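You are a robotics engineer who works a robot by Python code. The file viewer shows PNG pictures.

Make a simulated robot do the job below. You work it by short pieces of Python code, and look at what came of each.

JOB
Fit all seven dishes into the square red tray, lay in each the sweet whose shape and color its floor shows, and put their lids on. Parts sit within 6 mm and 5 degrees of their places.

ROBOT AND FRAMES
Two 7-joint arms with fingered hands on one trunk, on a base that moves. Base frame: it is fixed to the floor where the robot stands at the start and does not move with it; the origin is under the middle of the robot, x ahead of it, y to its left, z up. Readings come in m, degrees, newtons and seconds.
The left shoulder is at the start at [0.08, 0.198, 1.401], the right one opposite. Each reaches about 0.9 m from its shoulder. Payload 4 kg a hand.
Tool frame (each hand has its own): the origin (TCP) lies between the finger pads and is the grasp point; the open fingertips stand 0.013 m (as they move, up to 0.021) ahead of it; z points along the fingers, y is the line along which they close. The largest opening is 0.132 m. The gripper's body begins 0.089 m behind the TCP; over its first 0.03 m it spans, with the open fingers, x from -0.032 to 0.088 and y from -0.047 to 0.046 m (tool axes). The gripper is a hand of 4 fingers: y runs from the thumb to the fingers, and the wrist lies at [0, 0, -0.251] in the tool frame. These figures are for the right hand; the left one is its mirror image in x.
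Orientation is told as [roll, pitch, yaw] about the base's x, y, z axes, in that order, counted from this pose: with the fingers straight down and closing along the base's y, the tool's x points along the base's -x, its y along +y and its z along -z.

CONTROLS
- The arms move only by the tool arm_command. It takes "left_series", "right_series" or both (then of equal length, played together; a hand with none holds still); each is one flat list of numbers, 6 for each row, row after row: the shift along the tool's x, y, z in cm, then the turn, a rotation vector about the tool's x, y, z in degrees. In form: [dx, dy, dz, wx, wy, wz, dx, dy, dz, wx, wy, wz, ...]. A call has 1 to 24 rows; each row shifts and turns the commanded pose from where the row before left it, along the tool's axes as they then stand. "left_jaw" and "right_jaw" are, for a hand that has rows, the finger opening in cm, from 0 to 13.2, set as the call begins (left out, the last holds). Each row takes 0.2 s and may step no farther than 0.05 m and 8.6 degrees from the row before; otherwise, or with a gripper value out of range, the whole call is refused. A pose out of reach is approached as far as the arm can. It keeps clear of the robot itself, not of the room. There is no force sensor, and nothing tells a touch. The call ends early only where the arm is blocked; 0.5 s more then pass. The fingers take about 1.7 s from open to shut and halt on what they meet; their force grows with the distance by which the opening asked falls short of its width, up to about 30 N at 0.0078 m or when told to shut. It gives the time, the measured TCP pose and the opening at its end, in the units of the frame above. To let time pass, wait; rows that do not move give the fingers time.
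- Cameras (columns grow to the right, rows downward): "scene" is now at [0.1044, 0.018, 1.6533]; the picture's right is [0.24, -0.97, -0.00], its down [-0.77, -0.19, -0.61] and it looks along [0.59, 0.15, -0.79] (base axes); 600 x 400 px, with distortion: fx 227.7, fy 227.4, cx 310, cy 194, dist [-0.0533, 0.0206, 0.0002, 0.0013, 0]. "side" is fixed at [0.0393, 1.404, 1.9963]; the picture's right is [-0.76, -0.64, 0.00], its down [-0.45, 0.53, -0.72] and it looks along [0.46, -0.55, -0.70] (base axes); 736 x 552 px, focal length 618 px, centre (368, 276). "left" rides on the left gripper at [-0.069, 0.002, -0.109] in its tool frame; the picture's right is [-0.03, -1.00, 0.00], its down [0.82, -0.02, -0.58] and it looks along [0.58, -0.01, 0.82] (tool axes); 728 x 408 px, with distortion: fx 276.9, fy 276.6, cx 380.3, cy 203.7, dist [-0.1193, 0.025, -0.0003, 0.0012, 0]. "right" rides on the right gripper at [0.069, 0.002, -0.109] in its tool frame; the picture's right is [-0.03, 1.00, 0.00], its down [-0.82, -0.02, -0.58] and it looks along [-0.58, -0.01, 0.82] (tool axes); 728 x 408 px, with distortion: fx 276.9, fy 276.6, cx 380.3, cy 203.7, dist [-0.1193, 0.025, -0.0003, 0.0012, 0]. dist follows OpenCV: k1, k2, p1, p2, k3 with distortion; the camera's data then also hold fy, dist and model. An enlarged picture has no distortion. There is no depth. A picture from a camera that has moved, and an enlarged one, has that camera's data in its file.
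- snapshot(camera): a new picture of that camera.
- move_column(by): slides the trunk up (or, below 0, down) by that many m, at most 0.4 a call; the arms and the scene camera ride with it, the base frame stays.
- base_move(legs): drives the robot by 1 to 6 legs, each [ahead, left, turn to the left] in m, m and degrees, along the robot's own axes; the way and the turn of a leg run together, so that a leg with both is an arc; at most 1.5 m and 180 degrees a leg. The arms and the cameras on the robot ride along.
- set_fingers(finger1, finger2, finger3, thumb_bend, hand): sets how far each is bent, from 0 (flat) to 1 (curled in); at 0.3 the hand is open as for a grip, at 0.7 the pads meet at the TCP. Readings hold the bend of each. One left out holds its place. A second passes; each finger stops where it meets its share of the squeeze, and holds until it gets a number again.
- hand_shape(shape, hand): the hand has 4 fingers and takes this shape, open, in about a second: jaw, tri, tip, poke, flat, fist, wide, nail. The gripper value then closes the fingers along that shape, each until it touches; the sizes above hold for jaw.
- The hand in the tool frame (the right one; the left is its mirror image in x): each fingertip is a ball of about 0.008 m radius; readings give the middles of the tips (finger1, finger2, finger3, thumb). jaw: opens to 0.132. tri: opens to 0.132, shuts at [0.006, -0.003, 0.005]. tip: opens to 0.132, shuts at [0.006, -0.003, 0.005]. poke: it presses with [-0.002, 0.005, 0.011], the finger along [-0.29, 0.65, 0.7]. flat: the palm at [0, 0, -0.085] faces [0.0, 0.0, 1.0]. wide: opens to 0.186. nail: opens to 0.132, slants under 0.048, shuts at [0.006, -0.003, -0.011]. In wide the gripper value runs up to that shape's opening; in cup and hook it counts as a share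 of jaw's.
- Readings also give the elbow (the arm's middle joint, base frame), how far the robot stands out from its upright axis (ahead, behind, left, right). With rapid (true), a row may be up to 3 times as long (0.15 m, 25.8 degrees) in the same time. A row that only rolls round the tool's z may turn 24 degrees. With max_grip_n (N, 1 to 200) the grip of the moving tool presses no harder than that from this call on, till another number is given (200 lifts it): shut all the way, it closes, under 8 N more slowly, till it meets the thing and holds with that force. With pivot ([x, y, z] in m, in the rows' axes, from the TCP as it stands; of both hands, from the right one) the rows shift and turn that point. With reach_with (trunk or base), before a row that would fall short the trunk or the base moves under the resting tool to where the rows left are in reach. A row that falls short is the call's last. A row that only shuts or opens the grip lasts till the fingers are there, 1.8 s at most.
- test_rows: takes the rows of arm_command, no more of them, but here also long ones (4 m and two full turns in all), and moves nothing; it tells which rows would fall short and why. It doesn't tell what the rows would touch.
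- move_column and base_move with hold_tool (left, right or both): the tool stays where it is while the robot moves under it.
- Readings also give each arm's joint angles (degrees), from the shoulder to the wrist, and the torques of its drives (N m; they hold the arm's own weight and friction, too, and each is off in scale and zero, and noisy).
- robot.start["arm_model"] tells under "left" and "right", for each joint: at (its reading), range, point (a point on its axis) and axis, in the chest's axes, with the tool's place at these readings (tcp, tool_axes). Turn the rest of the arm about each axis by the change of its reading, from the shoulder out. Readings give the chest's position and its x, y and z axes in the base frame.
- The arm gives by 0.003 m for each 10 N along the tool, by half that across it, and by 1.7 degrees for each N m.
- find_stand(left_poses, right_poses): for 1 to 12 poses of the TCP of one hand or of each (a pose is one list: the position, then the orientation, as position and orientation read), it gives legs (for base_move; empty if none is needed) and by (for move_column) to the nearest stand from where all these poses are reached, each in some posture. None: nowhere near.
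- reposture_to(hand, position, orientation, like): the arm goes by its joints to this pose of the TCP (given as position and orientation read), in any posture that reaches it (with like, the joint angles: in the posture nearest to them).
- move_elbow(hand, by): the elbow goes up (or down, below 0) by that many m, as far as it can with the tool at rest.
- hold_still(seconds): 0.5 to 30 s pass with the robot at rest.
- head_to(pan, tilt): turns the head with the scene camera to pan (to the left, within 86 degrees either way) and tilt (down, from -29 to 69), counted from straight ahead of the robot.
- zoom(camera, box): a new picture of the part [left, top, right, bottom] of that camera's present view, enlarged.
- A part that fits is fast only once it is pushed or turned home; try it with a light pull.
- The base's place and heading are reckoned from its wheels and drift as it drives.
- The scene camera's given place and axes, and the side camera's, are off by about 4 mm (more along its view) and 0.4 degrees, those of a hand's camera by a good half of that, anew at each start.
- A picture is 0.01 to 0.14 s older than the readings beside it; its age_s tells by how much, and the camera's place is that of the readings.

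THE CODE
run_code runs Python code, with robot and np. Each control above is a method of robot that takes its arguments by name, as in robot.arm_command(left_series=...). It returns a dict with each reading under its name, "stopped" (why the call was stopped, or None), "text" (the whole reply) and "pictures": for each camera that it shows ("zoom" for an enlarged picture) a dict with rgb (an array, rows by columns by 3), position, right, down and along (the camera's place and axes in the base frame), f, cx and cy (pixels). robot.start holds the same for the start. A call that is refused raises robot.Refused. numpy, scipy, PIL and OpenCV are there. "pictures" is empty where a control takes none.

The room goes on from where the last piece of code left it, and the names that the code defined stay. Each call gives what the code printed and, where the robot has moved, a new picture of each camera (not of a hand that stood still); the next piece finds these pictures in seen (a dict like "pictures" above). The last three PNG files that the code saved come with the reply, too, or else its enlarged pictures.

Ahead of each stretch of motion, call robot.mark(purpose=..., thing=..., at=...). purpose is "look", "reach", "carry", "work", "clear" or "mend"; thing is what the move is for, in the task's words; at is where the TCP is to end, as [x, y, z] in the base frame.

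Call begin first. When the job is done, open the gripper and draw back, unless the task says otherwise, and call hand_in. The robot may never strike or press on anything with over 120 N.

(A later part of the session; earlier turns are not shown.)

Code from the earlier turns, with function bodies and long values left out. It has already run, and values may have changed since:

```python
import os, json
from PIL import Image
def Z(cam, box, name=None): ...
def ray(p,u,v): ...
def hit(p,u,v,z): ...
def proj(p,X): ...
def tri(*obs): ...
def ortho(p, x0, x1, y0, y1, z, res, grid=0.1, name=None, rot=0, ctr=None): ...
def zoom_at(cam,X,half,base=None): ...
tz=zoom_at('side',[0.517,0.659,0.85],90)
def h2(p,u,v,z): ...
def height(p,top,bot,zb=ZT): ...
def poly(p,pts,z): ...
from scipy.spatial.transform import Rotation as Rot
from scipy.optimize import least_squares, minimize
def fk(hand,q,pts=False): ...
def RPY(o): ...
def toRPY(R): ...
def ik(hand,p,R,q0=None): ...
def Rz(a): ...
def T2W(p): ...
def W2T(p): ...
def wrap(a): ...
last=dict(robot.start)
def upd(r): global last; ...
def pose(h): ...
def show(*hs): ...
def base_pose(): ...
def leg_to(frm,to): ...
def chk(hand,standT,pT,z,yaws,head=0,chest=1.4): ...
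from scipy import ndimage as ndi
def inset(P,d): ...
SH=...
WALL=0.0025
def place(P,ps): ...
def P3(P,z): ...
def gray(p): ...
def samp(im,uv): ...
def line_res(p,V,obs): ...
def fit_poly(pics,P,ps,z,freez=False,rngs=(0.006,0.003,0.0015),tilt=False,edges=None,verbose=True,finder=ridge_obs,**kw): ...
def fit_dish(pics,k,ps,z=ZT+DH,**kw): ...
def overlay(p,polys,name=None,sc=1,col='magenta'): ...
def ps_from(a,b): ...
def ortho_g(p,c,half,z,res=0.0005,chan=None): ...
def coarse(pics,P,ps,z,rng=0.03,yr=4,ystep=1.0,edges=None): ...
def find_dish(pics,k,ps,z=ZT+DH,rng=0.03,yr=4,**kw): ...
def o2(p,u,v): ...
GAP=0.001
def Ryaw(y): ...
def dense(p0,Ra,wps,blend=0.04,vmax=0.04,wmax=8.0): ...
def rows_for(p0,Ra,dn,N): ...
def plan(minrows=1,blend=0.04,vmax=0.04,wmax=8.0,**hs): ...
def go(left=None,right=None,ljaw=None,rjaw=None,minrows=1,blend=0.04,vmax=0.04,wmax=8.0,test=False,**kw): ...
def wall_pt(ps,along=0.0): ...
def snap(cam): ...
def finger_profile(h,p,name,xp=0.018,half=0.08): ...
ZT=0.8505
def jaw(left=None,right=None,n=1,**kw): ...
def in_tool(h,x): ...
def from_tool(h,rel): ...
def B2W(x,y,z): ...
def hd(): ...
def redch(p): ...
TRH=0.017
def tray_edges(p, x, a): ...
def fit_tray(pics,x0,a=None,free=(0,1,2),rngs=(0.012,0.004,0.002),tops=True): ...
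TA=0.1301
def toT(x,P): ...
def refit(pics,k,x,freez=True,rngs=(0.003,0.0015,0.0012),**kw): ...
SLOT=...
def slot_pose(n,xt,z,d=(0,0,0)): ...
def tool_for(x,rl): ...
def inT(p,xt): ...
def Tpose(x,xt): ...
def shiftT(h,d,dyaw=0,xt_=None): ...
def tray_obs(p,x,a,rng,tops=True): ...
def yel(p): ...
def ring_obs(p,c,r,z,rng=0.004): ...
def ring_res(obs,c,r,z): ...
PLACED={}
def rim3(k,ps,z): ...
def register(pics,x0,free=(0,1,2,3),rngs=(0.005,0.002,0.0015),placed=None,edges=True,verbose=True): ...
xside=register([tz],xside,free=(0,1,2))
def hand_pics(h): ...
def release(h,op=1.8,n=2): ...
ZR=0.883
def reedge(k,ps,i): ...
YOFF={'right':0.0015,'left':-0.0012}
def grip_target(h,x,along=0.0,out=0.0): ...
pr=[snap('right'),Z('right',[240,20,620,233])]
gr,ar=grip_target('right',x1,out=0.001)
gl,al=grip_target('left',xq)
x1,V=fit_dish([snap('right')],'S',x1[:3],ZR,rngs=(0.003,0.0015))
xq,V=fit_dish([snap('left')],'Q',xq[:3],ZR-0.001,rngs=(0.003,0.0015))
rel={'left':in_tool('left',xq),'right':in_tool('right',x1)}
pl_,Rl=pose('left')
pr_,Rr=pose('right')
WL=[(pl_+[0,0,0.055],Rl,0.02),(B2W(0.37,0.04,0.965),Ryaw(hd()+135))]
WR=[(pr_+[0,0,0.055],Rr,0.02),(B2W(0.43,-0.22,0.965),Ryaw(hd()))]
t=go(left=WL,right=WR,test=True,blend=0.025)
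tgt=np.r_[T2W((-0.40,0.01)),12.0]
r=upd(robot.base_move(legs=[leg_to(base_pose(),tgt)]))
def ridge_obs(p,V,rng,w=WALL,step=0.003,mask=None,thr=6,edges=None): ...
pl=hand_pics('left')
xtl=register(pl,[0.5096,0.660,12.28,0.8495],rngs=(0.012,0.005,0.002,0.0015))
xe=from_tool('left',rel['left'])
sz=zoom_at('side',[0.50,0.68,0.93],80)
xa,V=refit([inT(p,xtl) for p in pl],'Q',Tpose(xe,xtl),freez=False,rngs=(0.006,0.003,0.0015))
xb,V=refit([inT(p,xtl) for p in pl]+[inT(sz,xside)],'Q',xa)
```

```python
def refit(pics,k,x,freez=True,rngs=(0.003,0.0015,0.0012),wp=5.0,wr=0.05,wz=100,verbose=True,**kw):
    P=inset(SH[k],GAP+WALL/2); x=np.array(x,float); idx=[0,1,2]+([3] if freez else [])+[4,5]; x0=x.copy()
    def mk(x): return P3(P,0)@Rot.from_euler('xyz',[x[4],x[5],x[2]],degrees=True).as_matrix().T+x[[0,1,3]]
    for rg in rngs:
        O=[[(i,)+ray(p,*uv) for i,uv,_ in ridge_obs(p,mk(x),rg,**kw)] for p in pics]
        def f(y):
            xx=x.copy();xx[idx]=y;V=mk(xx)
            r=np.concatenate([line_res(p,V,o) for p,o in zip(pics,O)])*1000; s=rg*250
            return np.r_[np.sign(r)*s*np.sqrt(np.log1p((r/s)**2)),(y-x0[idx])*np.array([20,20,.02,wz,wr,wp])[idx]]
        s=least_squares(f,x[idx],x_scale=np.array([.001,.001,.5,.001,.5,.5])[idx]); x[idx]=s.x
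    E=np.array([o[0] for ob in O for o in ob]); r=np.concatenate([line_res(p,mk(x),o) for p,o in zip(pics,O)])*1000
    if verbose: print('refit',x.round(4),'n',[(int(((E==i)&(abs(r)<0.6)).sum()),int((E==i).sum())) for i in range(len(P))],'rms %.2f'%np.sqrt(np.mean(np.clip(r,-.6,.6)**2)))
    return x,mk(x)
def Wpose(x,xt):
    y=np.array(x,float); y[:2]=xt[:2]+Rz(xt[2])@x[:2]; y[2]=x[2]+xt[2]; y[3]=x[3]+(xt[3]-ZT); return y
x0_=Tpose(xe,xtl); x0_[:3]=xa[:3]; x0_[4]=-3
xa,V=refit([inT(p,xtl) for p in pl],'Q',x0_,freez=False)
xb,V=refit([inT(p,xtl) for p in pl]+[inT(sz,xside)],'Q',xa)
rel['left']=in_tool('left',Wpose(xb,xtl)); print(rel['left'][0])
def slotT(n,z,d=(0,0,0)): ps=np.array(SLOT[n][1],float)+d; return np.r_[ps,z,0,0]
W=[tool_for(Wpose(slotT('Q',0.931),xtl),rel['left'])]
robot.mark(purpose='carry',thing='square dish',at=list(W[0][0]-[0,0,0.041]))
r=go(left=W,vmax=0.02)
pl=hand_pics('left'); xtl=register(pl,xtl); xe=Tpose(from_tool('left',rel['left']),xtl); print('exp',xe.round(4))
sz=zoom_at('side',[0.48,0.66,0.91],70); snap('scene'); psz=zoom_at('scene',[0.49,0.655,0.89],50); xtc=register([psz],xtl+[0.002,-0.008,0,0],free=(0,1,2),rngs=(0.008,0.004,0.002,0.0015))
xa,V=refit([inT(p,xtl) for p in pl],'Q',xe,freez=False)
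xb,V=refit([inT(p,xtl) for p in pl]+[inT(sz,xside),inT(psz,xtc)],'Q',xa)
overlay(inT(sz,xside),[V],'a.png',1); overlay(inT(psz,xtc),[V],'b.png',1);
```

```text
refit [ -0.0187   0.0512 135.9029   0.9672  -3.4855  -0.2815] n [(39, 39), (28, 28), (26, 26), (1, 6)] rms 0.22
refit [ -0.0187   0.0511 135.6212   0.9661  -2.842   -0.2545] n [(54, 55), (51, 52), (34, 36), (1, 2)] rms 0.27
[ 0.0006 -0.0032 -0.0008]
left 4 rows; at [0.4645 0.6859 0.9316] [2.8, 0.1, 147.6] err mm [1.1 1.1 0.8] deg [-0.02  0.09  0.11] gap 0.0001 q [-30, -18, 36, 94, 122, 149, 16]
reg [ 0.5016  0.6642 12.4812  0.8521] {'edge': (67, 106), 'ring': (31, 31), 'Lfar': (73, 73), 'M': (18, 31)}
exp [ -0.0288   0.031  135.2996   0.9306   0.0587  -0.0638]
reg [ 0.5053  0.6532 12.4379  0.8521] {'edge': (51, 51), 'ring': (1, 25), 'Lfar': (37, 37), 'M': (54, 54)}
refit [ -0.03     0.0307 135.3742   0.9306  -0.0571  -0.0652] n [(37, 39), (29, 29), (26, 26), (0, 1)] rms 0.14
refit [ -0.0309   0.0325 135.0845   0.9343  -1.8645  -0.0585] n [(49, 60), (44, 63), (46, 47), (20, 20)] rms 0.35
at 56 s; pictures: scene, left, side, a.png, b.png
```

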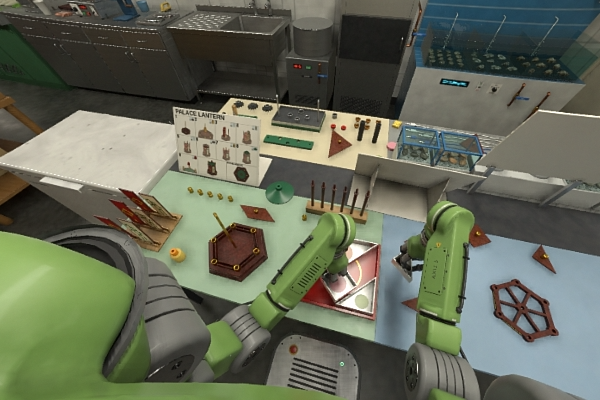

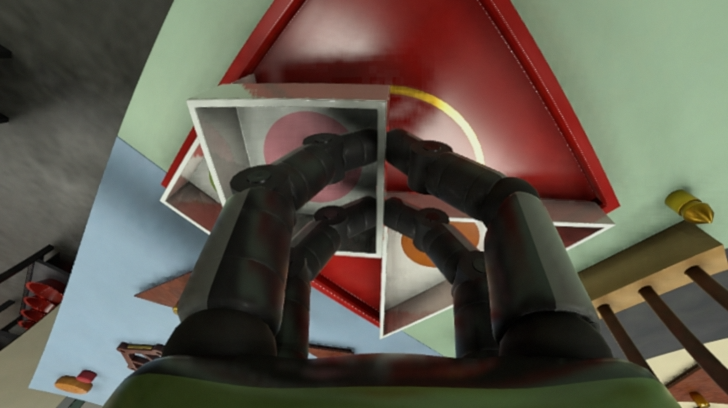

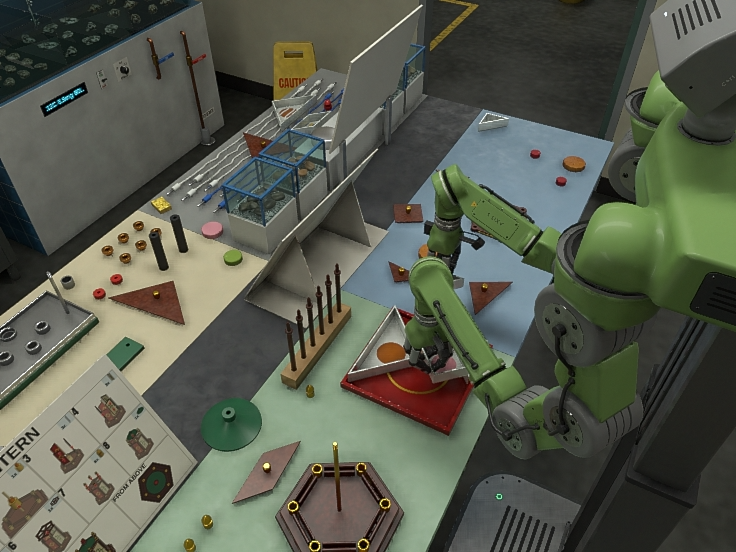

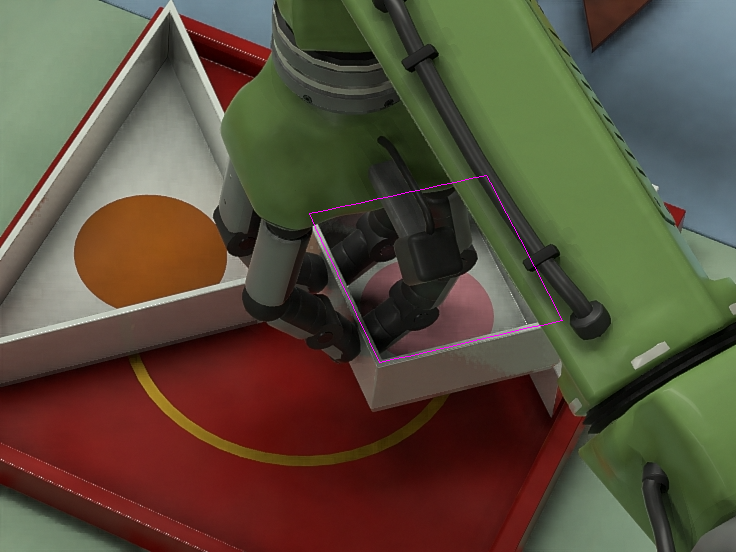

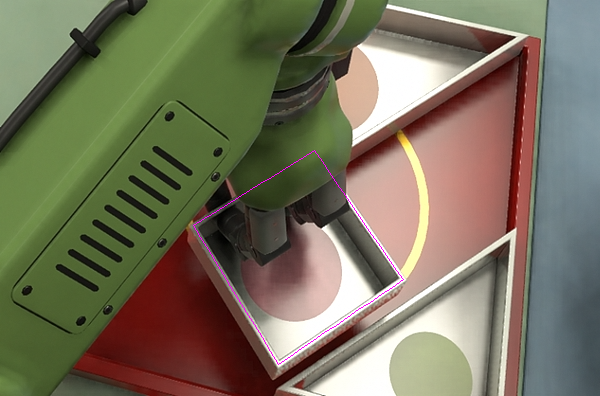

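```python
G=dict(ZF=0.0047,ZS=0.890,TA=0.1301,RR=0.0725,GAP=0.001)
def cam_apply(p,c):
    q=dict(p); R=Rot.from_rotvec(np.radians(c[3:])).as_matrix(); q['position']=p['position']+c[:3]
    for k in ('right','down','along'): q[k]=R@p[k]
    return q
def objV(k,x,gap=None):
    P=inset(SH[k],(G['GAP'] if gap is None else gap)+WALL/2); return P3(P,0)@Rot.from_euler('xyz',[x[4],x[5],x[2]],degrees=True).as_matrix().T+np.array(x)[[0,1,3]]
def seg_res(A,B,o,d):
    m=np.cross(B-A,d); return ((A-o)*m).sum(1)/np.linalg.norm(m,axis=1)
def bundle(views,placed,held={},freeG=(),rngs=(0.003,0.0015,0.0012),free_placed=True,verbose=True,wp=5.0):
    # views: name -> list of pictures in the tray frame (one camera pose each). placed: name->(kind,ps). held: name->(kind,x6)
    global TA
    cams={v:np.zeros(6) for v in views}; pl={n:np.array(ps,float) for n,(k,ps) in placed.items()}; he={n:np.array(x,float) for n,(k,x) in held.items()}; g=dict(G)
    he0={n:x.copy() for n,x in he.items()}; pl0={n:x.copy() for n,x in pl.items()}
    def pack(): return np.concatenate([cams[v]*[1e3,1e3,1e3,1,1,1] for v in views]+[pl[n]*[1e3,1e3,1] for n in pl]+[he[n]*[1e3,1e3,1,1e3,1,1] for n in he]+[np.array([g[k]*1e3 for k in freeG])])
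    def unpack(y):
        i=0
        for v in views: cams[v]=y[i:i+6]/[1e3,1e3,1e3,1,1,1]; i+=6
        for n in pl: pl[n]=y[i:i+3]/[1e3,1e3,1]; i+=3
        for n in he: he[n]=y[i:i+6]/[1e3,1e3,1,1e3,1,1]; i+=6
        for k in freeG: g[k]=y[i]/1e3; i+=1
    def geo():
        a=g['TA']; d={'edge':P3(np.array([[-a,-a],[a,-a],[a,a],[-a,a]]),ZT+TRH)}
        for n in pl: d[n]=objV(placed[n][0],np.r_[pl[n],g['ZS'],0,0],g['GAP'])
        for n in he: d[n]=objV(held[n][0],he[n],g['GAP'])
        return d
    for rg in rngs:
        OB=[]; Vs=geo()
        for v,pics in views.items():
            Rc=Rot.from_rotvec(np.radians(cams[v][3:])).as_matrix(); acc={}
            for p in pics:
                gray(p);redch(p);yel(p); q=cam_apply(p,cams[v])
                acc.setdefault('edge',[]).extend((i,d) for i,o,d in tray_obs(q,np.array([0,0,0,ZT]),g['TA'],rg))
                acc.setdefault('ring',[]).extend((0,d) for o,d in ring_obs(q,np.zeros(2),g['RR'],ZT+g['ZF'],rg))
                for n in list(pl)+list(he): acc.setdefault(n,[]).extend((i,ray(q,*uv)[1]) for i,uv,w in ridge_obs(q,Vs[n],min(rg,0.002),step=0.004))
            for n,L in acc.items():
                if L: OB.append((v,n,np.array([a for a,_ in L]),np.array([b for _,b in L])@Rc))
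        def parts():
            Vs=geo(); out=[]; RC={v:Rot.from_rotvec(np.radians(cams[v][3:])).as_matrix() for v in views}
            for v,n,I,Dd in OB:
                o=views[v][0]['position']+cams[v][:3]; d=Dd@RC[v].T
                if n=='ring': X=o+d*((ZT+g['ZF']-o[2])/d[:,2])[:,None]; r=np.linalg.norm(X[:,:2],axis=1)-g['RR']
                else: V=Vs[n]; r=seg_res(V[I],V[(I+1)%len(V)],o,d)
                out.append(r*1000)
            return out
        def f(y):
            unpack(y); r=np.concatenate(parts()); s=rg*250
            pr=[cams[v]*[100,100,100,1.0,1.0,0.5] for v in views]+[(pl[n]-pl0[n])*np.array([300,300,.5])*(1 if free_placed else 30) for n in pl]+[(he[n]-he0[n])*[50,50,.05,200,.1,wp] for n in he]
            return np.concatenate([np.sign(r)*s*np.sqrt(np.log1p((r/s)**2))]+pr)
        s=least_squares(f,pack(),max_nfev=15); unpack(s.x)
    if verbose:
        st={}
        for (v,n,I,_),r in zip(OB,parts()): st.setdefault(v,[]).append('%s %d/%d'%(n,(abs(r)<0.5).sum(),len(r)))
        for v in views: print(' ',v,(cams[v]*[1e3,1e3,1e3,1,1,1]).round(2),', '.join(st.get(v,[])))
        for n in pl: print(' ',n,'off mm/deg',((pl[n]-SLOT[n][1])*[1e3,1e3,1]).round(2))
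        for n in he: print('  HELD',n,he[n].round(4))
        if freeG: print(' ',{k:round(g[k],5) for k in freeG})
    return dict(cams=cams,placed={n:(placed[n][0],pl[n]) for n in pl},held=he,g=g,V=geo())
pr=[snap('right')]+[Z('right',[440,0,728,162]),Z('right',[440,100,728,262])]
xtr=register(pr,xtl+[-0.001,0.001,0,0.002],rngs=(0.008,0.004,0.002))
sz_all=zoom_at('side',[0.52,0.66,0.89],85)
views={'side':[inT(tz,xside),inT(sz,xside),inT(sz_all,xside)],'scene':[inT(psz,xtc)],'left':[inT(p,xtl) for p in pl],'right':[inT(p,xtr) for p in pr[1:]]}
B=bundle(views,PLACED,{'Q':('Q',xa)},freeG=('ZF','ZS','RR','GAP'))
```

```text
reg [ 0.4999  0.6658 12.0657  0.852 ] {'edge': (0, 0), 'ring': (58, 67), 'Lfar': (204, 234), 'M': (18, 30)}
  side [ 4.34 -5.39 -8.84 -0.06  0.06 -0.03] edge 237/237, ring 206/206, Lfar 185/185, M 12/22, Q 58/58
  scene [ 1.71 -4.3  -7.31  0.21 -0.11 -0.01] edge 51/51, ring 25/25, Lfar 36/38, M 52/52, Q 43/43
  left [ 1.37  0.51 -0.65 -0.16  0.18 -0.27] edge 107/107, ring 30/30, Lfar 68/70, M 45/46, Q 72/73
  right [-1.98  2.75 -1.45 -0.15  0.   -0.65] ring 42/43, Lfar 135/135, M 17/17
  Lfar off mm/deg [-0.02 -1.21  0.19]
  M off mm/deg [ 0.77  0.19 -0.33]
  HELD Q [ -0.0297   0.0315 135.333    0.9329  -1.3727  -0.0547]
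  {'ZF': np.float64(0.00571), 'ZS': np.float64(0.88942), 'RR': np.float64(0.07201), 'GAP': np.float64(0.00125)}
at 56 s; pictures: 158_zoom.png, 159_zoom.png, 160_zoom.png
```

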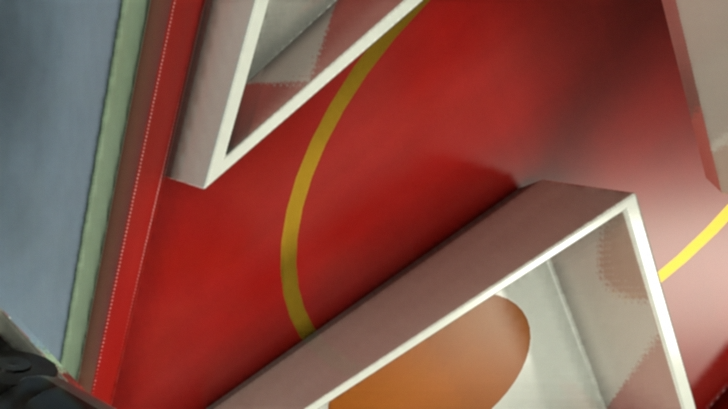

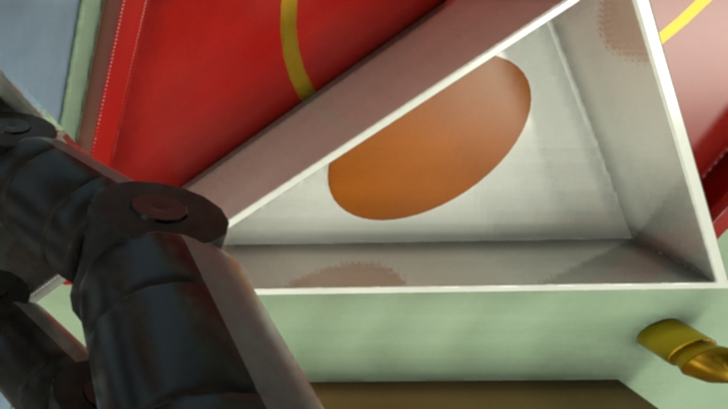

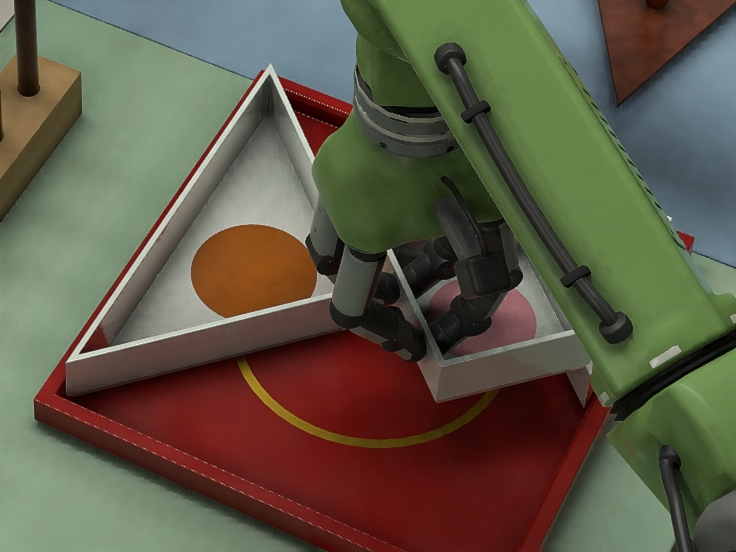

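```python
G.update(B['g']); ZS=G['ZS']; ZF=G['ZF']; RR=G['RR']; PLACED.update(B['placed']); side_corr=B['cams']['side'].copy()
def SV(p): gray(p);redch(p);yel(p); return cam_apply(inT(p,xside),side_corr)
def put(h,xh,xtg,xt_,dz_mid=None,vmax=0.01,extra=0.0):
    rl=in_tool(h,Wpose(xh,xt_)); x1=np.array(xtg,float); x1[3]=xh[3]-0.003; x2=np.array(xtg,float); x2[3]-=extra
    q0=np.array(last[h+'_joint torques'])
    r=go(**{h:[tool_for(Wpose(x1,xt_),rl),tool_for(Wpose(x2,xt_),rl)]},vmax=vmax,blend=0.002)
    print('dtorque',(np.array(last[h+'_joint torques'])-q0).round(1)); rel[h]=rl; return r
r=put('left',B['held']['Q'],slotT('Q',ZS,(0.0003,0.0002,0)),xtl)
def survey(held={},hands=('left','right'),free_placed=True,side=True,**kw):
    global xtc
    views={}
    if side: views['side']=[SV(zoom_at('side',[0.51,0.66,0.89],85))]
    snap('scene'); c=Wpose(np.r_[0,0,0,0.89,0,0],xtc)[[0,1,3]]; p=zoom_at('scene',c,55); xtc=register([p],xtc,free=(0,1,2),verbose=False); views['scene']=[inT(p,xtc)]
    for h in hands:
        pics=hand_pics(h); XT[h]=register(pics,XT[h],verbose=False); views[h]=[inT(p,XT[h]) for p in pics]
    hh={n:(k,Tpose(from_tool(h,rel[h]),XT[h])) for n,(k,h) in held.items()}
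    B=bundle(views,PLACED,hh,free_placed=free_placed,**kw); B['views']={v:[cam_apply(p,B['cams'][v]) for p in views[v]] for v in views}
    return B
XT={'left':xtl,'right':xtr}
B=survey({'Q':('Q','left')})
overlay(B['views']['scene'][0],list(B['V'].values()),'a.png',2);
```

```text
left 6 rows; at [0.4635 0.6832 0.8868] [4.3, 0.3, 147.4] err mm [-1.2 -1.4 -1.4] deg [-0.18 -0.05  0.13] gap 0.0001 q [-30, -14, 27, 93, 133, 136, 24]
dtorque [-0.3  0.9 -0.6 -0.2  0.   0.1 -0. ]
  side [-0.55  0.42 -1.17 -0.03 -0.05 -0.01] edge 70/70, ring 27/27, Lfar 106/106, M 14/14, Q 26/26
  scene [ 0.13 -5.   -7.92  0.11 -0.16  0.46] edge 57/57, ring 28/28, Lfar 41/42, M 55/55, Q 43/43
  left [ 0.51 -0.07  0.31 -0.05  0.23  0.1 ] edge 88/88, ring 33/33, Lfar 32/32, M 50/50, Q 73/73
  right [-0.33  0.76 -0.07 -0.12 -0.09 -0.03] ring 29/30, Lfar 113/113, M 17/17, Q 12/12
  Lfar off mm/deg [-0.02 -1.22  0.19]
  M off mm/deg [ 0.67  0.16 -0.14]
  HELD Q [ -0.0295   0.0298 135.0532   0.8898  -0.0415   0.1271]
at 58 s; pictures: scene, left, side, a.png
```

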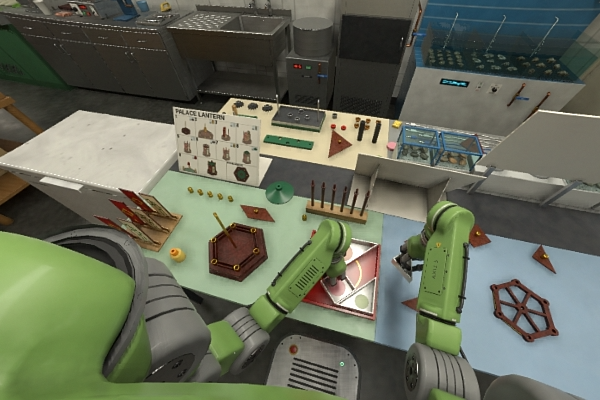

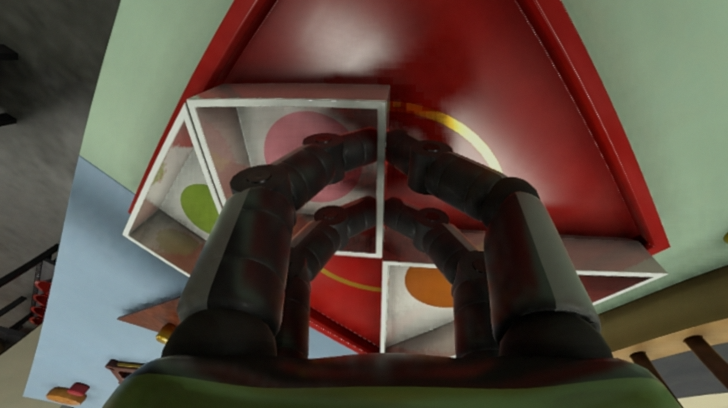

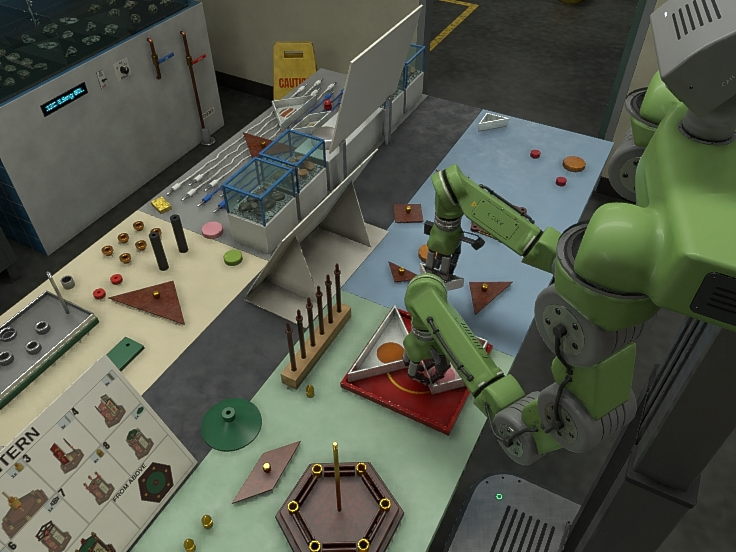

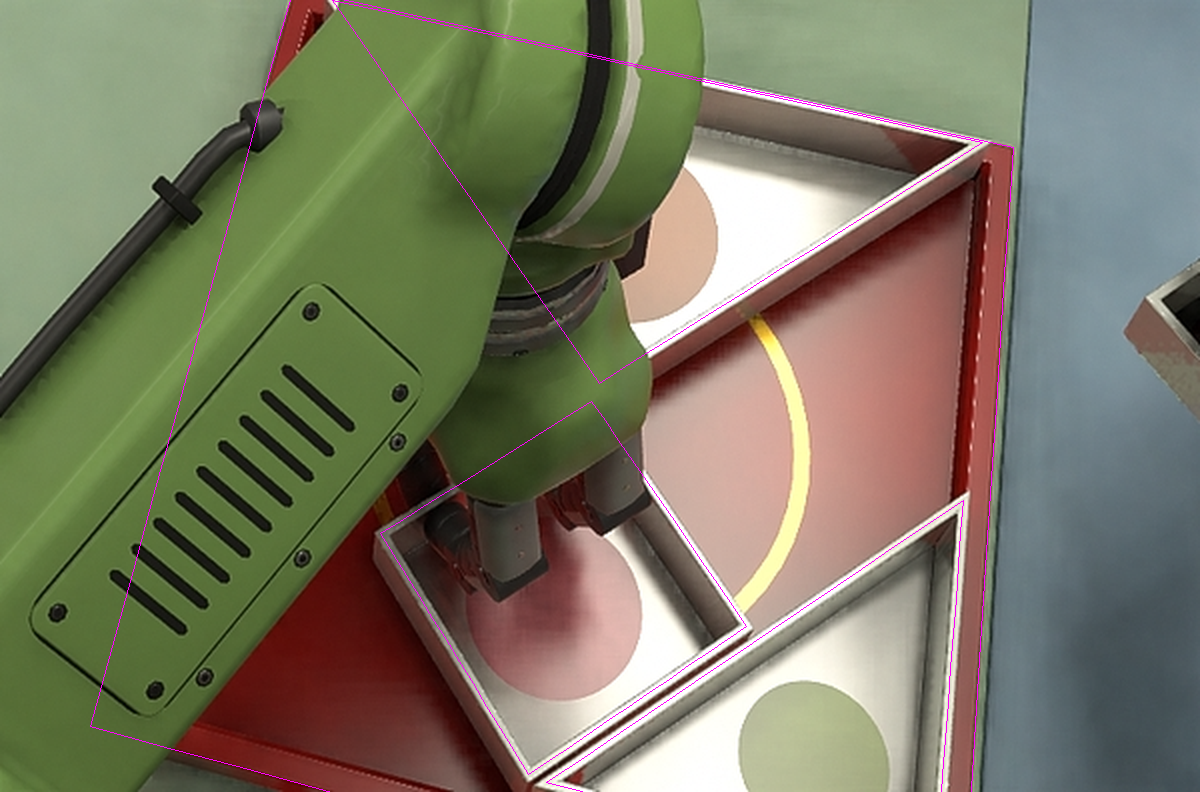

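```python
PLACED.update(B['placed']); PLACED['Q']=('Q',B['held']['Q'][:3])
robot.mark(purpose='clear',thing='square dish',at=list(B2W(0.33,0.21,1.02)))
release('left',1.6)
pl_,Rl=pose('left')
WL=[(pl_+[0,0,0.05],Rl,0.03),(B2W(0.33,0.21,1.02),Ryaw(hd()+150))]
xe=Tpose(from_tool('right',rel['right']),XT['right']); pr=[inT(p,XT['right']) for p in (snap('right'),Z('right',[280,30,560,290]))]
xa,V=refit(pr,'S',xe,freez=False,wr=0.3); rel['right']=in_tool('right',Wpose(xa,XT['right'])); print(xe.round(4))
pr_,Rr=pose('right')
W1=tool_for(Wpose(slotT('Si',0.95,(0,-0.03,0)),XT['right']),rel['right']); W2=tool_for(Wpose(slotT('Si',0.932,(0,-0.001,0)),XT['right']),rel['right'])
WR=[W1+(0.025,),W2+(0.015,)]
t=go(left=WL,right=WR,test=True)
if 'every row' in t['text']:
    robot.mark(purpose='carry',thing='small triangle dish',at=list(W2[0]-[0,0,0.042]))
    r=go(left=WL,right=WR)
    B=survey({'Si':('S','right')},hands=('right',))
    overlay(B['views']['side'][0],list(B['V'].values()),'a.png',2);
```

```text
released 0.0169
refit [ 0.0429 -0.21    0.0376  0.9598  0.3066 -0.0242] n [(63, 63), (11, 18), (17, 17)] rms 0.25
[ 0.0437 -0.2121 -0.1056  0.9598 -0.4    -0.0016]
10 rows; every row is in reach
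left fingertips at the last pose, as now bent (base frame): [[0.372, 0.854, 1.015], [0.406, 0.843, 1.015], [0.416, 0.874, 1.015], [0.382, 0.884, 1.015]]
right fingertips at the last pose, as now bent (base frame): [[0.494, 0.605, 0.931], [0.529, 0.613, 0.932], [0.532, 0.6, 0.931], [0.496, 0.592, 0.932]]
left 10 rows; at [0.3938 0.8647 1.0201] [0.1, 0.2, 162.4] err mm [0.7 0.8 0.1] deg [-0.16 -0.16 -0.37] gap 0.0165 q [3, -52, 74, 96, 106, 164, -17]
right 10 rows; at [0.5119 0.603  0.9372] [-0.8, 0.0, 12.8] err mm [-1.4  1.2  1.3] deg [-0.06 -0.14  0.04] gap 0.0002 q [-22, -26, 54, 82, 125, 141, 57]
  side [ 0.72  1.14 -1.11 -0.06  0.01 -0.03] edge 46/46, ring 2/2, Lfar 55/59, M 16/17, Q 11/11
  scene [ 0.93  0.74 -7.11  0.05 -0.14 -0.21] edge 60/60, ring 31/32, Lfar 70/72, M 36/37, Q 64/64, Si 9/11
  right [-0.47 -0.13 -0.2   0.04 -0.1  -0.01] edge 77/77, ring 48/53, Lfar 41/42, M 44/51, Q 44/45, Si 12/14
  Lfar off mm/deg [ 0.   -1.11  0.17]
  M off mm/deg [ 0.79  0.01 -0.18]
  Q off mm/deg [ 0.71 -0.11 -0.14]
  HELD Si [ 0.001  -0.0604 -0.4019  0.9328 -3.1831 -0.1241]
at 62 s; pictures: scene, right, left, side, a.png
```

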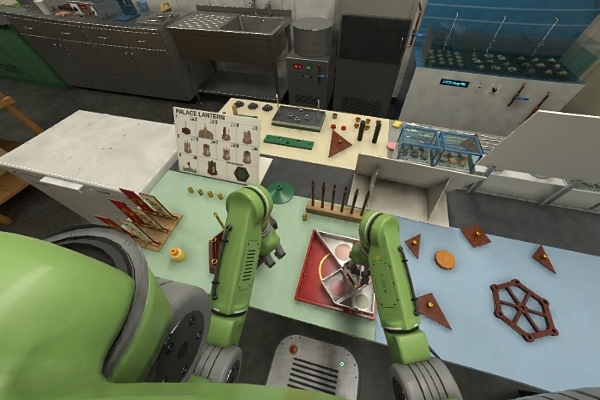

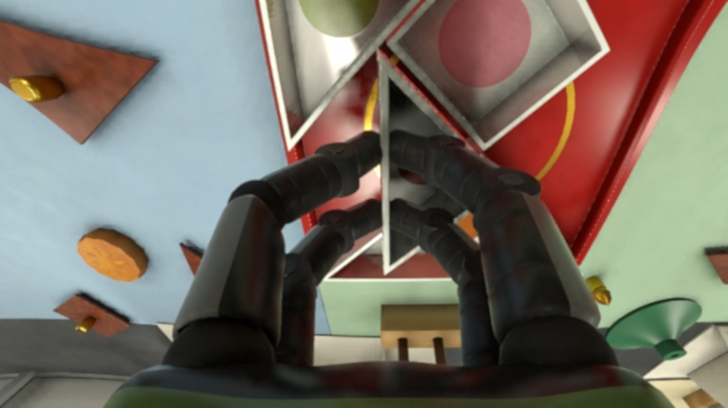

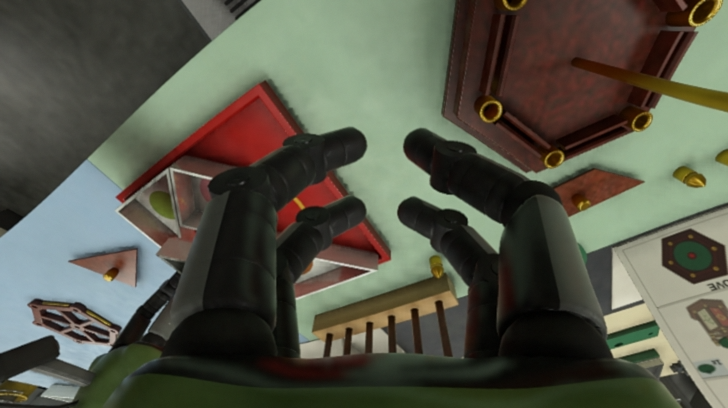

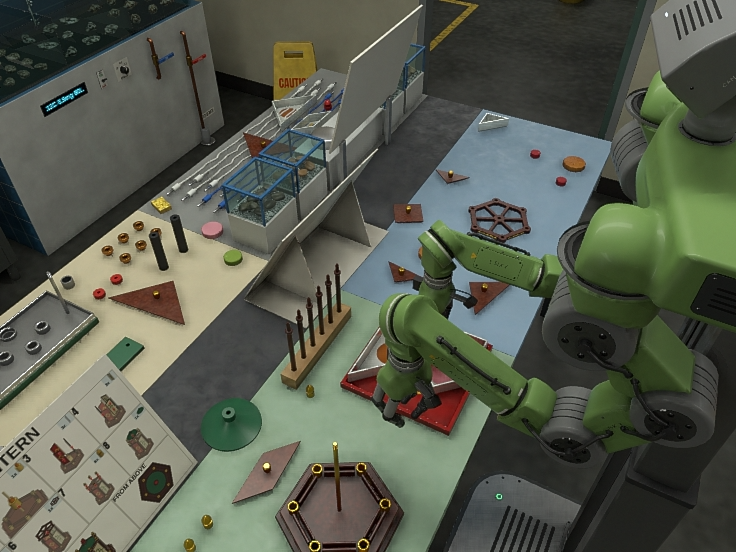

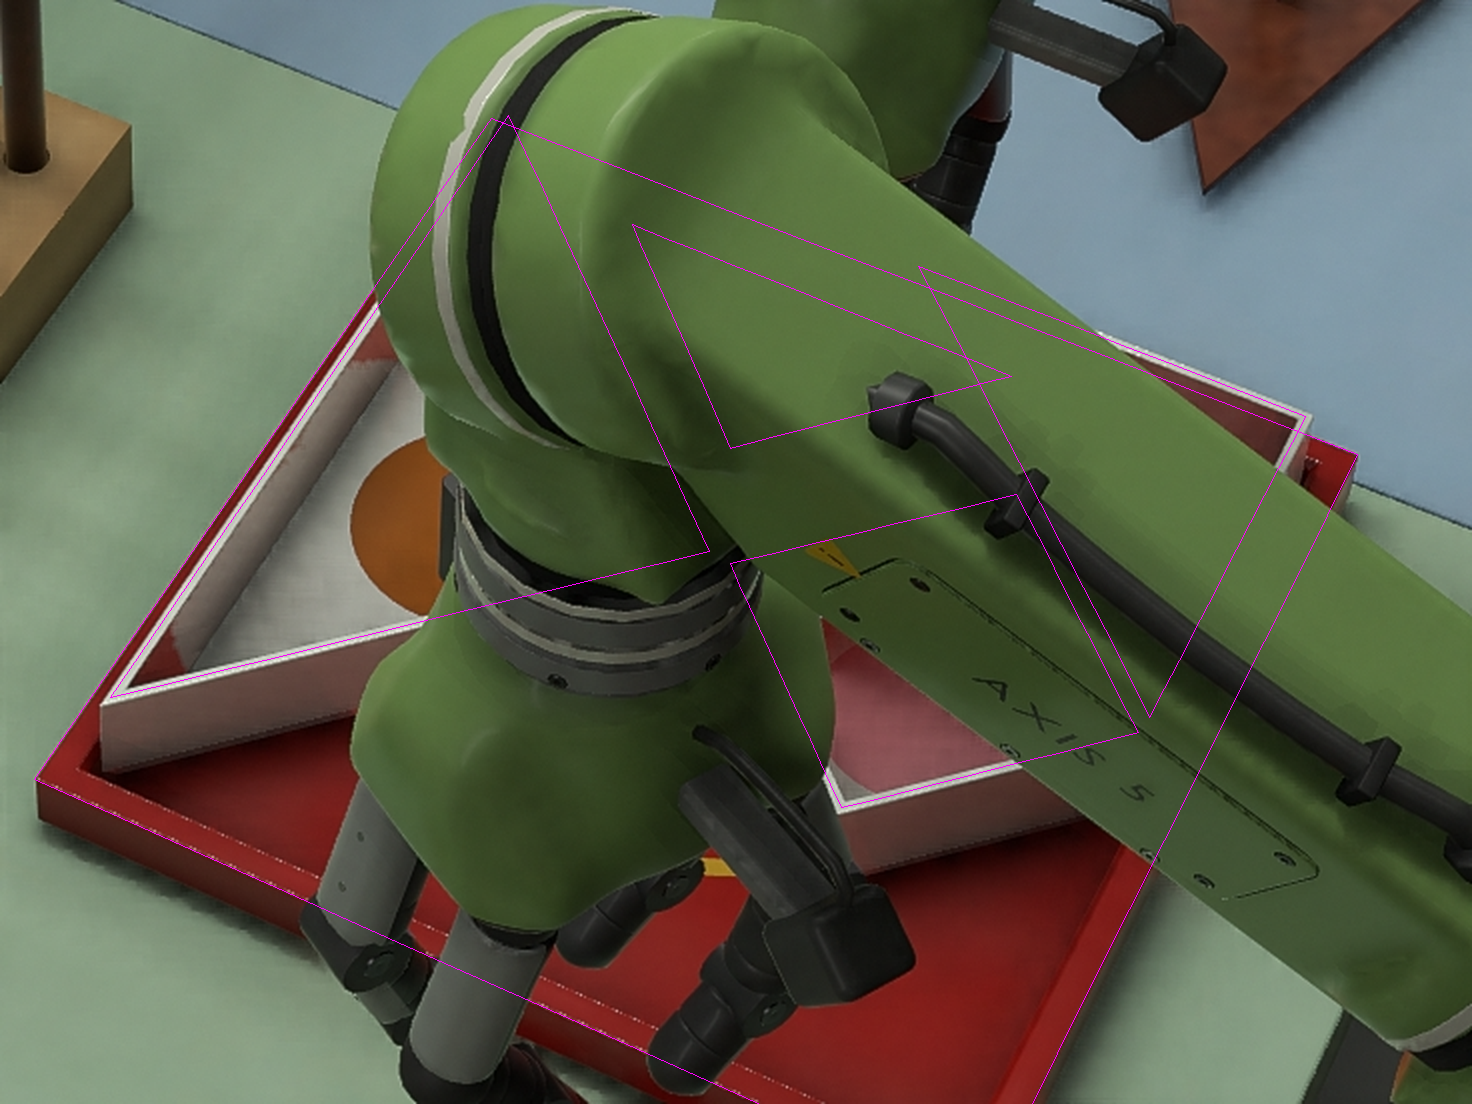

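```python
def boost(p,g=1.6):
    q={k:v for k,v in p.items() if not k.startswith('_')}; q['rgb']=np.clip(p['rgb'].astype(float)*g,0,255).astype(np.uint8); return q
pz=cam_apply(inT(Z('right',[250,20,560,290]),XT['right']),B['cams']['right'])
ps_=cam_apply(inT(zoom_at('scene',[0.51,0.62,0.92],50),xtc),B['cams']['scene'])
xh=B['held']['Si'].copy(); xh[4]=0
xh,V=refit([boost(pz),boost(ps_,1.3)],'S',xh,wr=0.1)
Vs=[v for n,v in B['V'].items() if n!='Si']+[V]
overlay(boost(pz),Vs,'a.png',2); overlay(boost(ps_,1.3),Vs,'b.png',2);
```

```text
refit [-0.0016 -0.062   0.0477  0.9359 -2.7138 -0.1197] n [(47, 48), (17, 17), (25, 26)] rms 0.27
at 62 s; pictures: a.png, b.png
```

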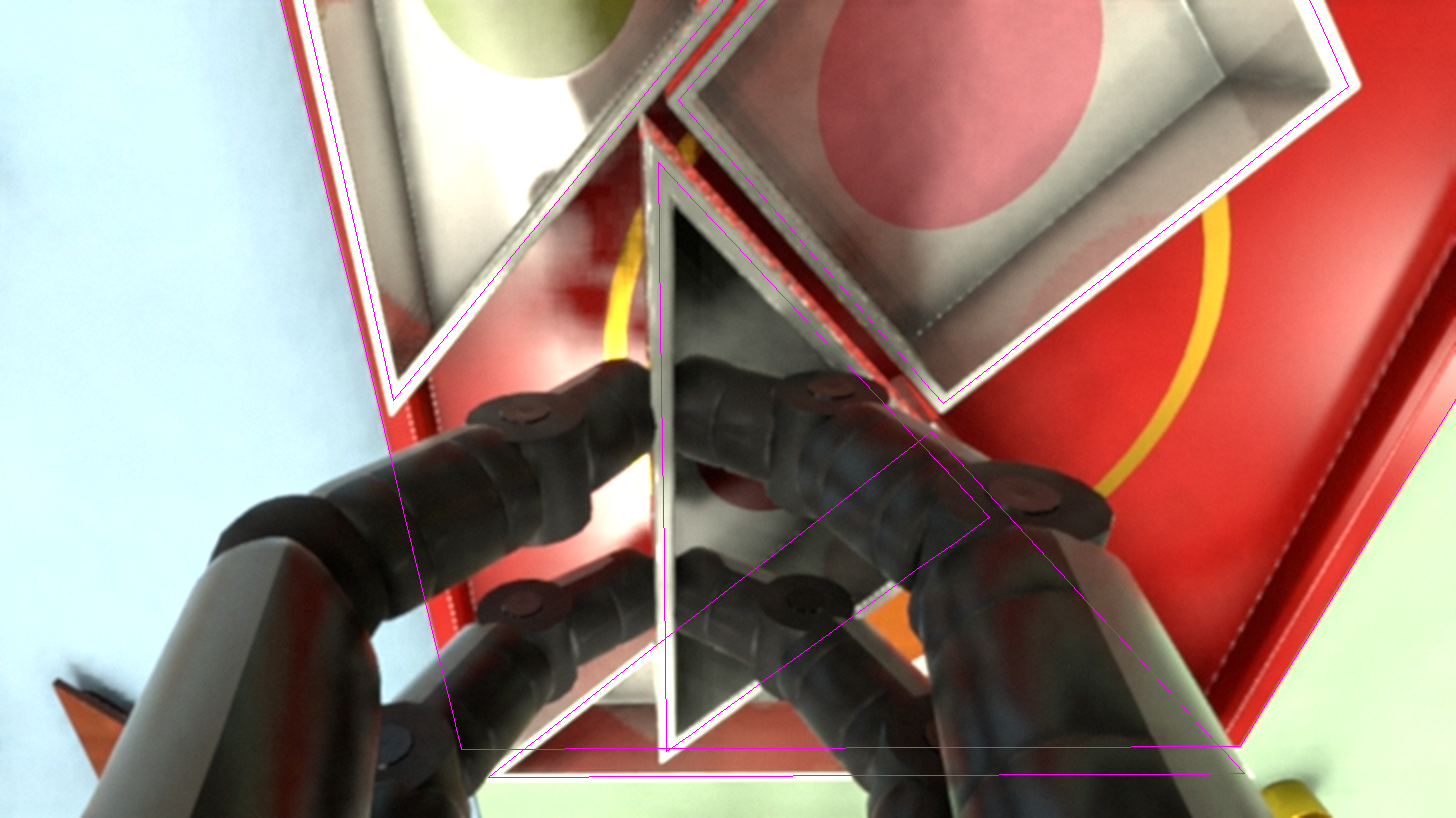

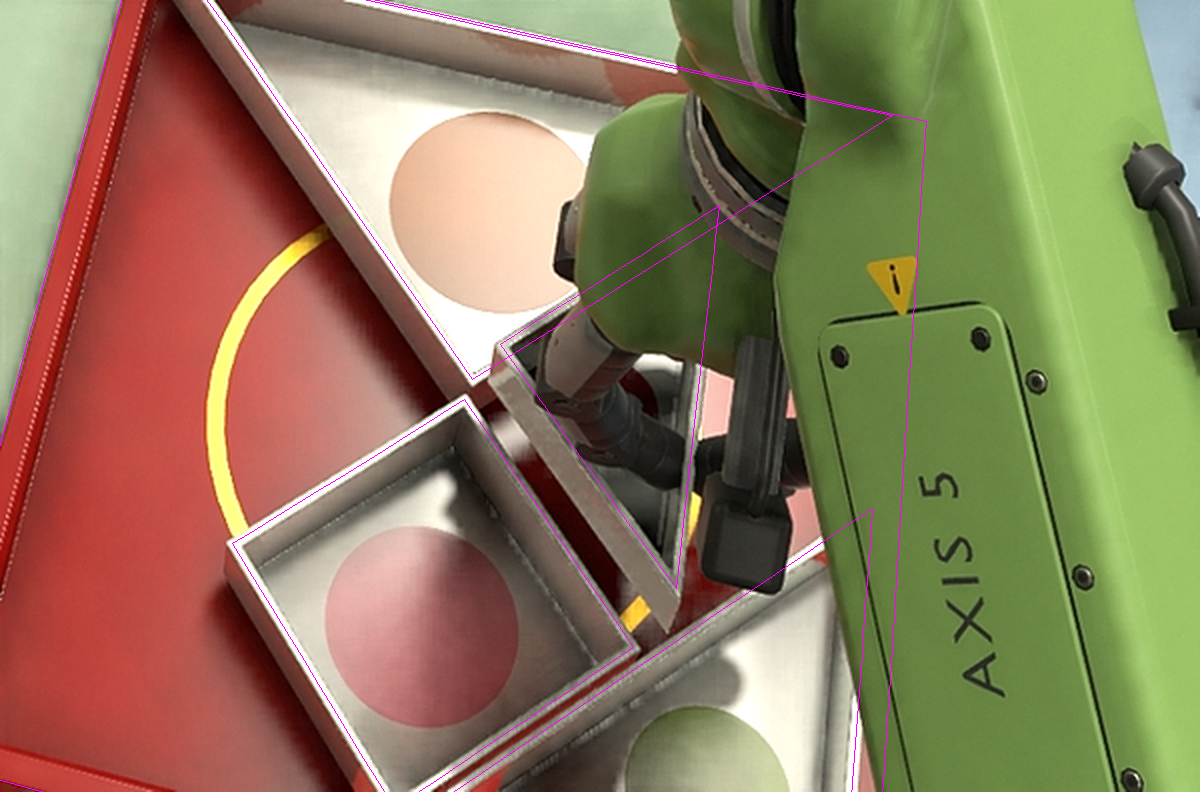

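```python
PLACED.update(B['placed'])
xh[4]=-2.3
r=put('right',xh,slotT('Si',ZS,(0,-0.0007,0)),XT['right'])
B=survey({'Si':('S','right')},hands=('right',),side=False)
overlay(B['views']['scene'][0],list(B['V'].values()),'a.png',2);
```

```text
right 6 rows; at [0.5145 0.6039 0.8899] [1.4, 0.3, 12.9] err mm [ 1.3 -0.7 -0.9] deg [-0.14  0.16  0.14] gap 0.0003 q [-21, -22, 43, 82, 135, 129, 65]
dtorque [ 0.2 -0.3 -0.6  0.4  0.1 -0.   0. ]
  scene [ 2.04  0.16 -6.83  0.08 -0.08 -0.15] edge 60/60, ring 34/36, Lfar 72/72, M 25/27, Q 66/66, Si 31/31
  right [-0.26  0.14  0.01 -0.03  0.01  0.07] edge 17/17, ring 44/46, Lfar 52/52, M 54/57, Q 47/48, Si 68/69
  Lfar off mm/deg [-0.01 -1.13  0.15]
  M off mm/deg [ 0.67  0.13 -0.21]
  Q off mm/deg [ 0.7  -0.11 -0.13]
  HELD Si [ 0.0012 -0.061  -0.0313  0.8897  0.1011  0.1708]
at 63 s; pictures: scene, right, side, a.png
```

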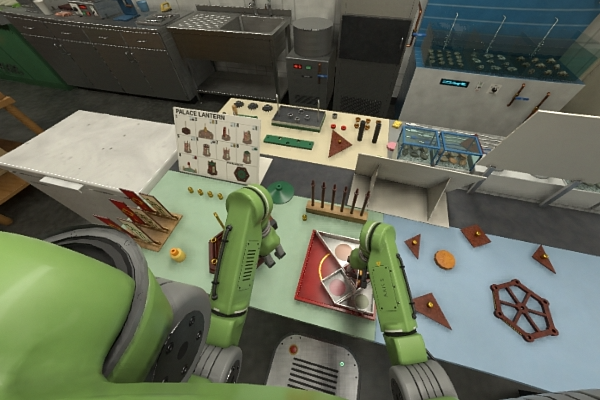

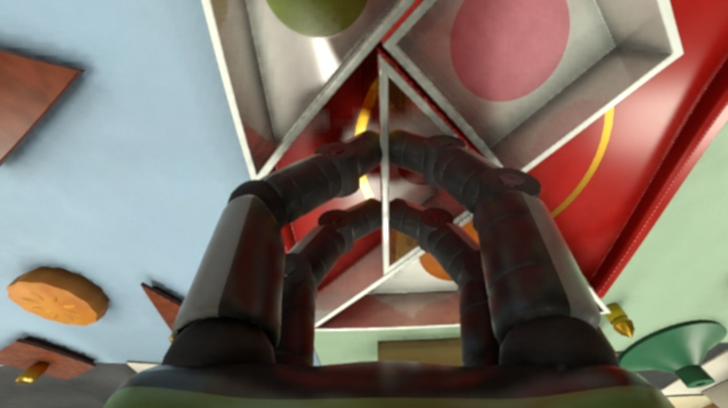

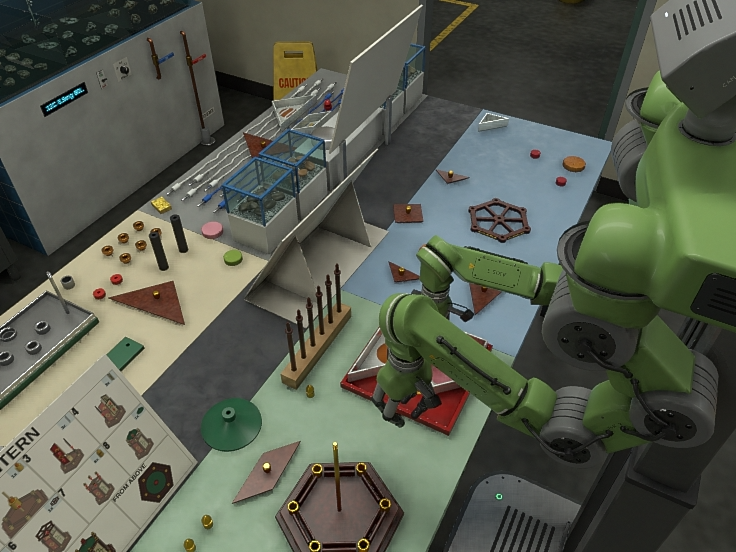

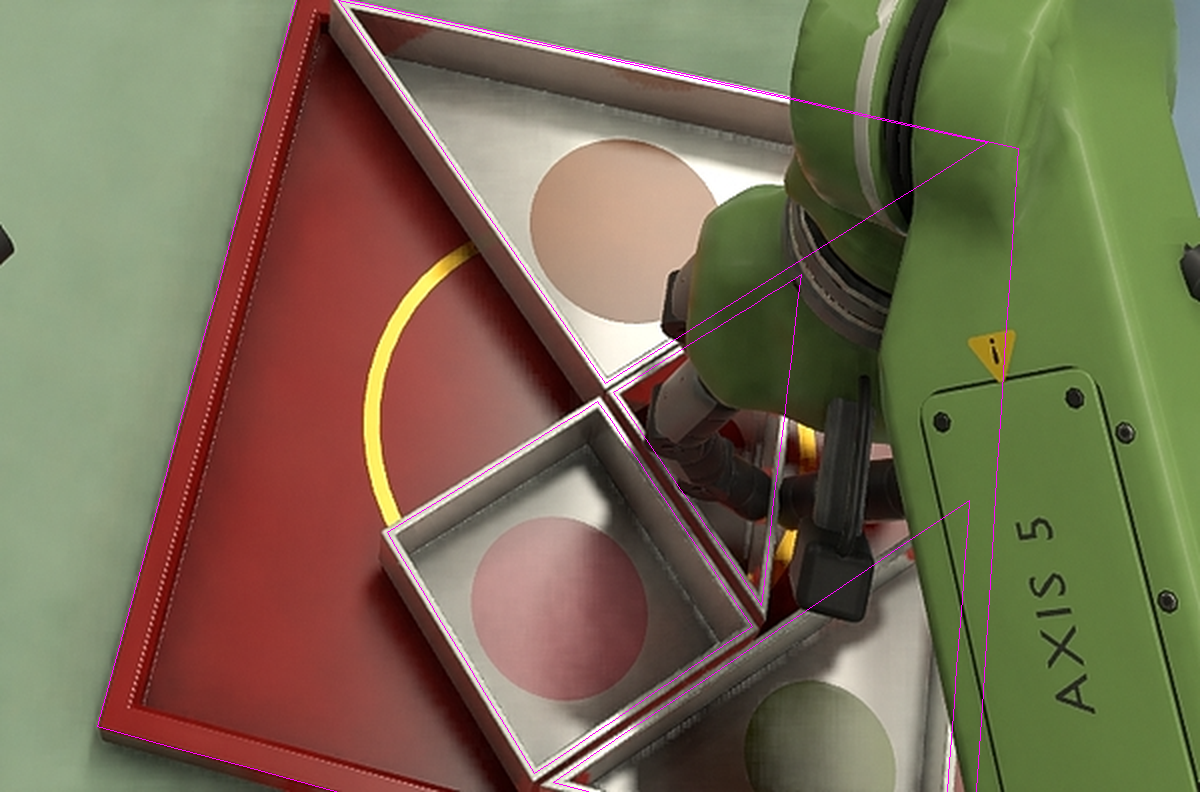

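```python
PLACED.update(B['placed']); PLACED['Si']=('S',B['held']['Si'][:3])
robot.mark(purpose='clear',thing='small triangle dish',at=list(B2W(0.35,-0.17,1.02)))
release('right',1.0)
pr_,Rr=pose('right')
r=go(right=[(pr_+[0,0,0.05],Rr,0.03),(B2W(0.35,-0.17,1.02),Ryaw(hd()))])
B=survey(hands=())
PLACED.update(B['placed'])
fs=sorted(os.listdir('.')); print([f for f in fs if 'zoom' not in f][:80])
f=[f for f in fs if 'scene' in f][3]; print(f,Image.open(f).info)
```

```text
released 0.0111
right 7 rows; at [0.4944 0.4978 1.0219] [0.2, -0.2, 12.8] err mm [-1.7 -1.3  1.9] deg [ 0.24 -0.15  0.03] gap 0.0096 q [-6, -53, 81, 87, 116, 153, 31]
  side [ 0.79 -0.67 -0.7   0.01  0.02 -0.  ] edge 46/46, ring 1/1, Lfar 58/63, M 16/16, Q 11/11
  scene [ 2.16 -2.7  -7.58  0.05 -0.06  0.22] edge 110/110, ring 44/47, Lfar 106/106, M 55/55, Q 62/62, Si 48/50
  Lfar off mm/deg [ 0.03 -1.06  0.22]
  M off mm/deg [ 0.9   0.33 -0.21]
  Q off mm/deg [ 0.88 -0.11 -0.14]
  Si off mm/deg [ 0.84 -1.07  0.44]
['.link', '.mark', '.new', '.shown', 'a.png', 'b.png', 'c.png', 'now.json', 'o1.png', 'o2.png', 'o3.png', 'pics', 'printed.txt', 'z1.png', 'z2.png', 'z3.png']
Traceback (most recent call last):
  File "code42", line 9, in <module>
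    f=[f for f in fs if 'scene' in f][3]; print(f,Image.open(f).info)
      ~~~~~~~~~~~~~~~~~~~~~~~~~~~~~~~^^^
IndexError: list index out of range
at 67 s; pictures: scene, right, side, 199_zoom.png, 201_zoom.png
```

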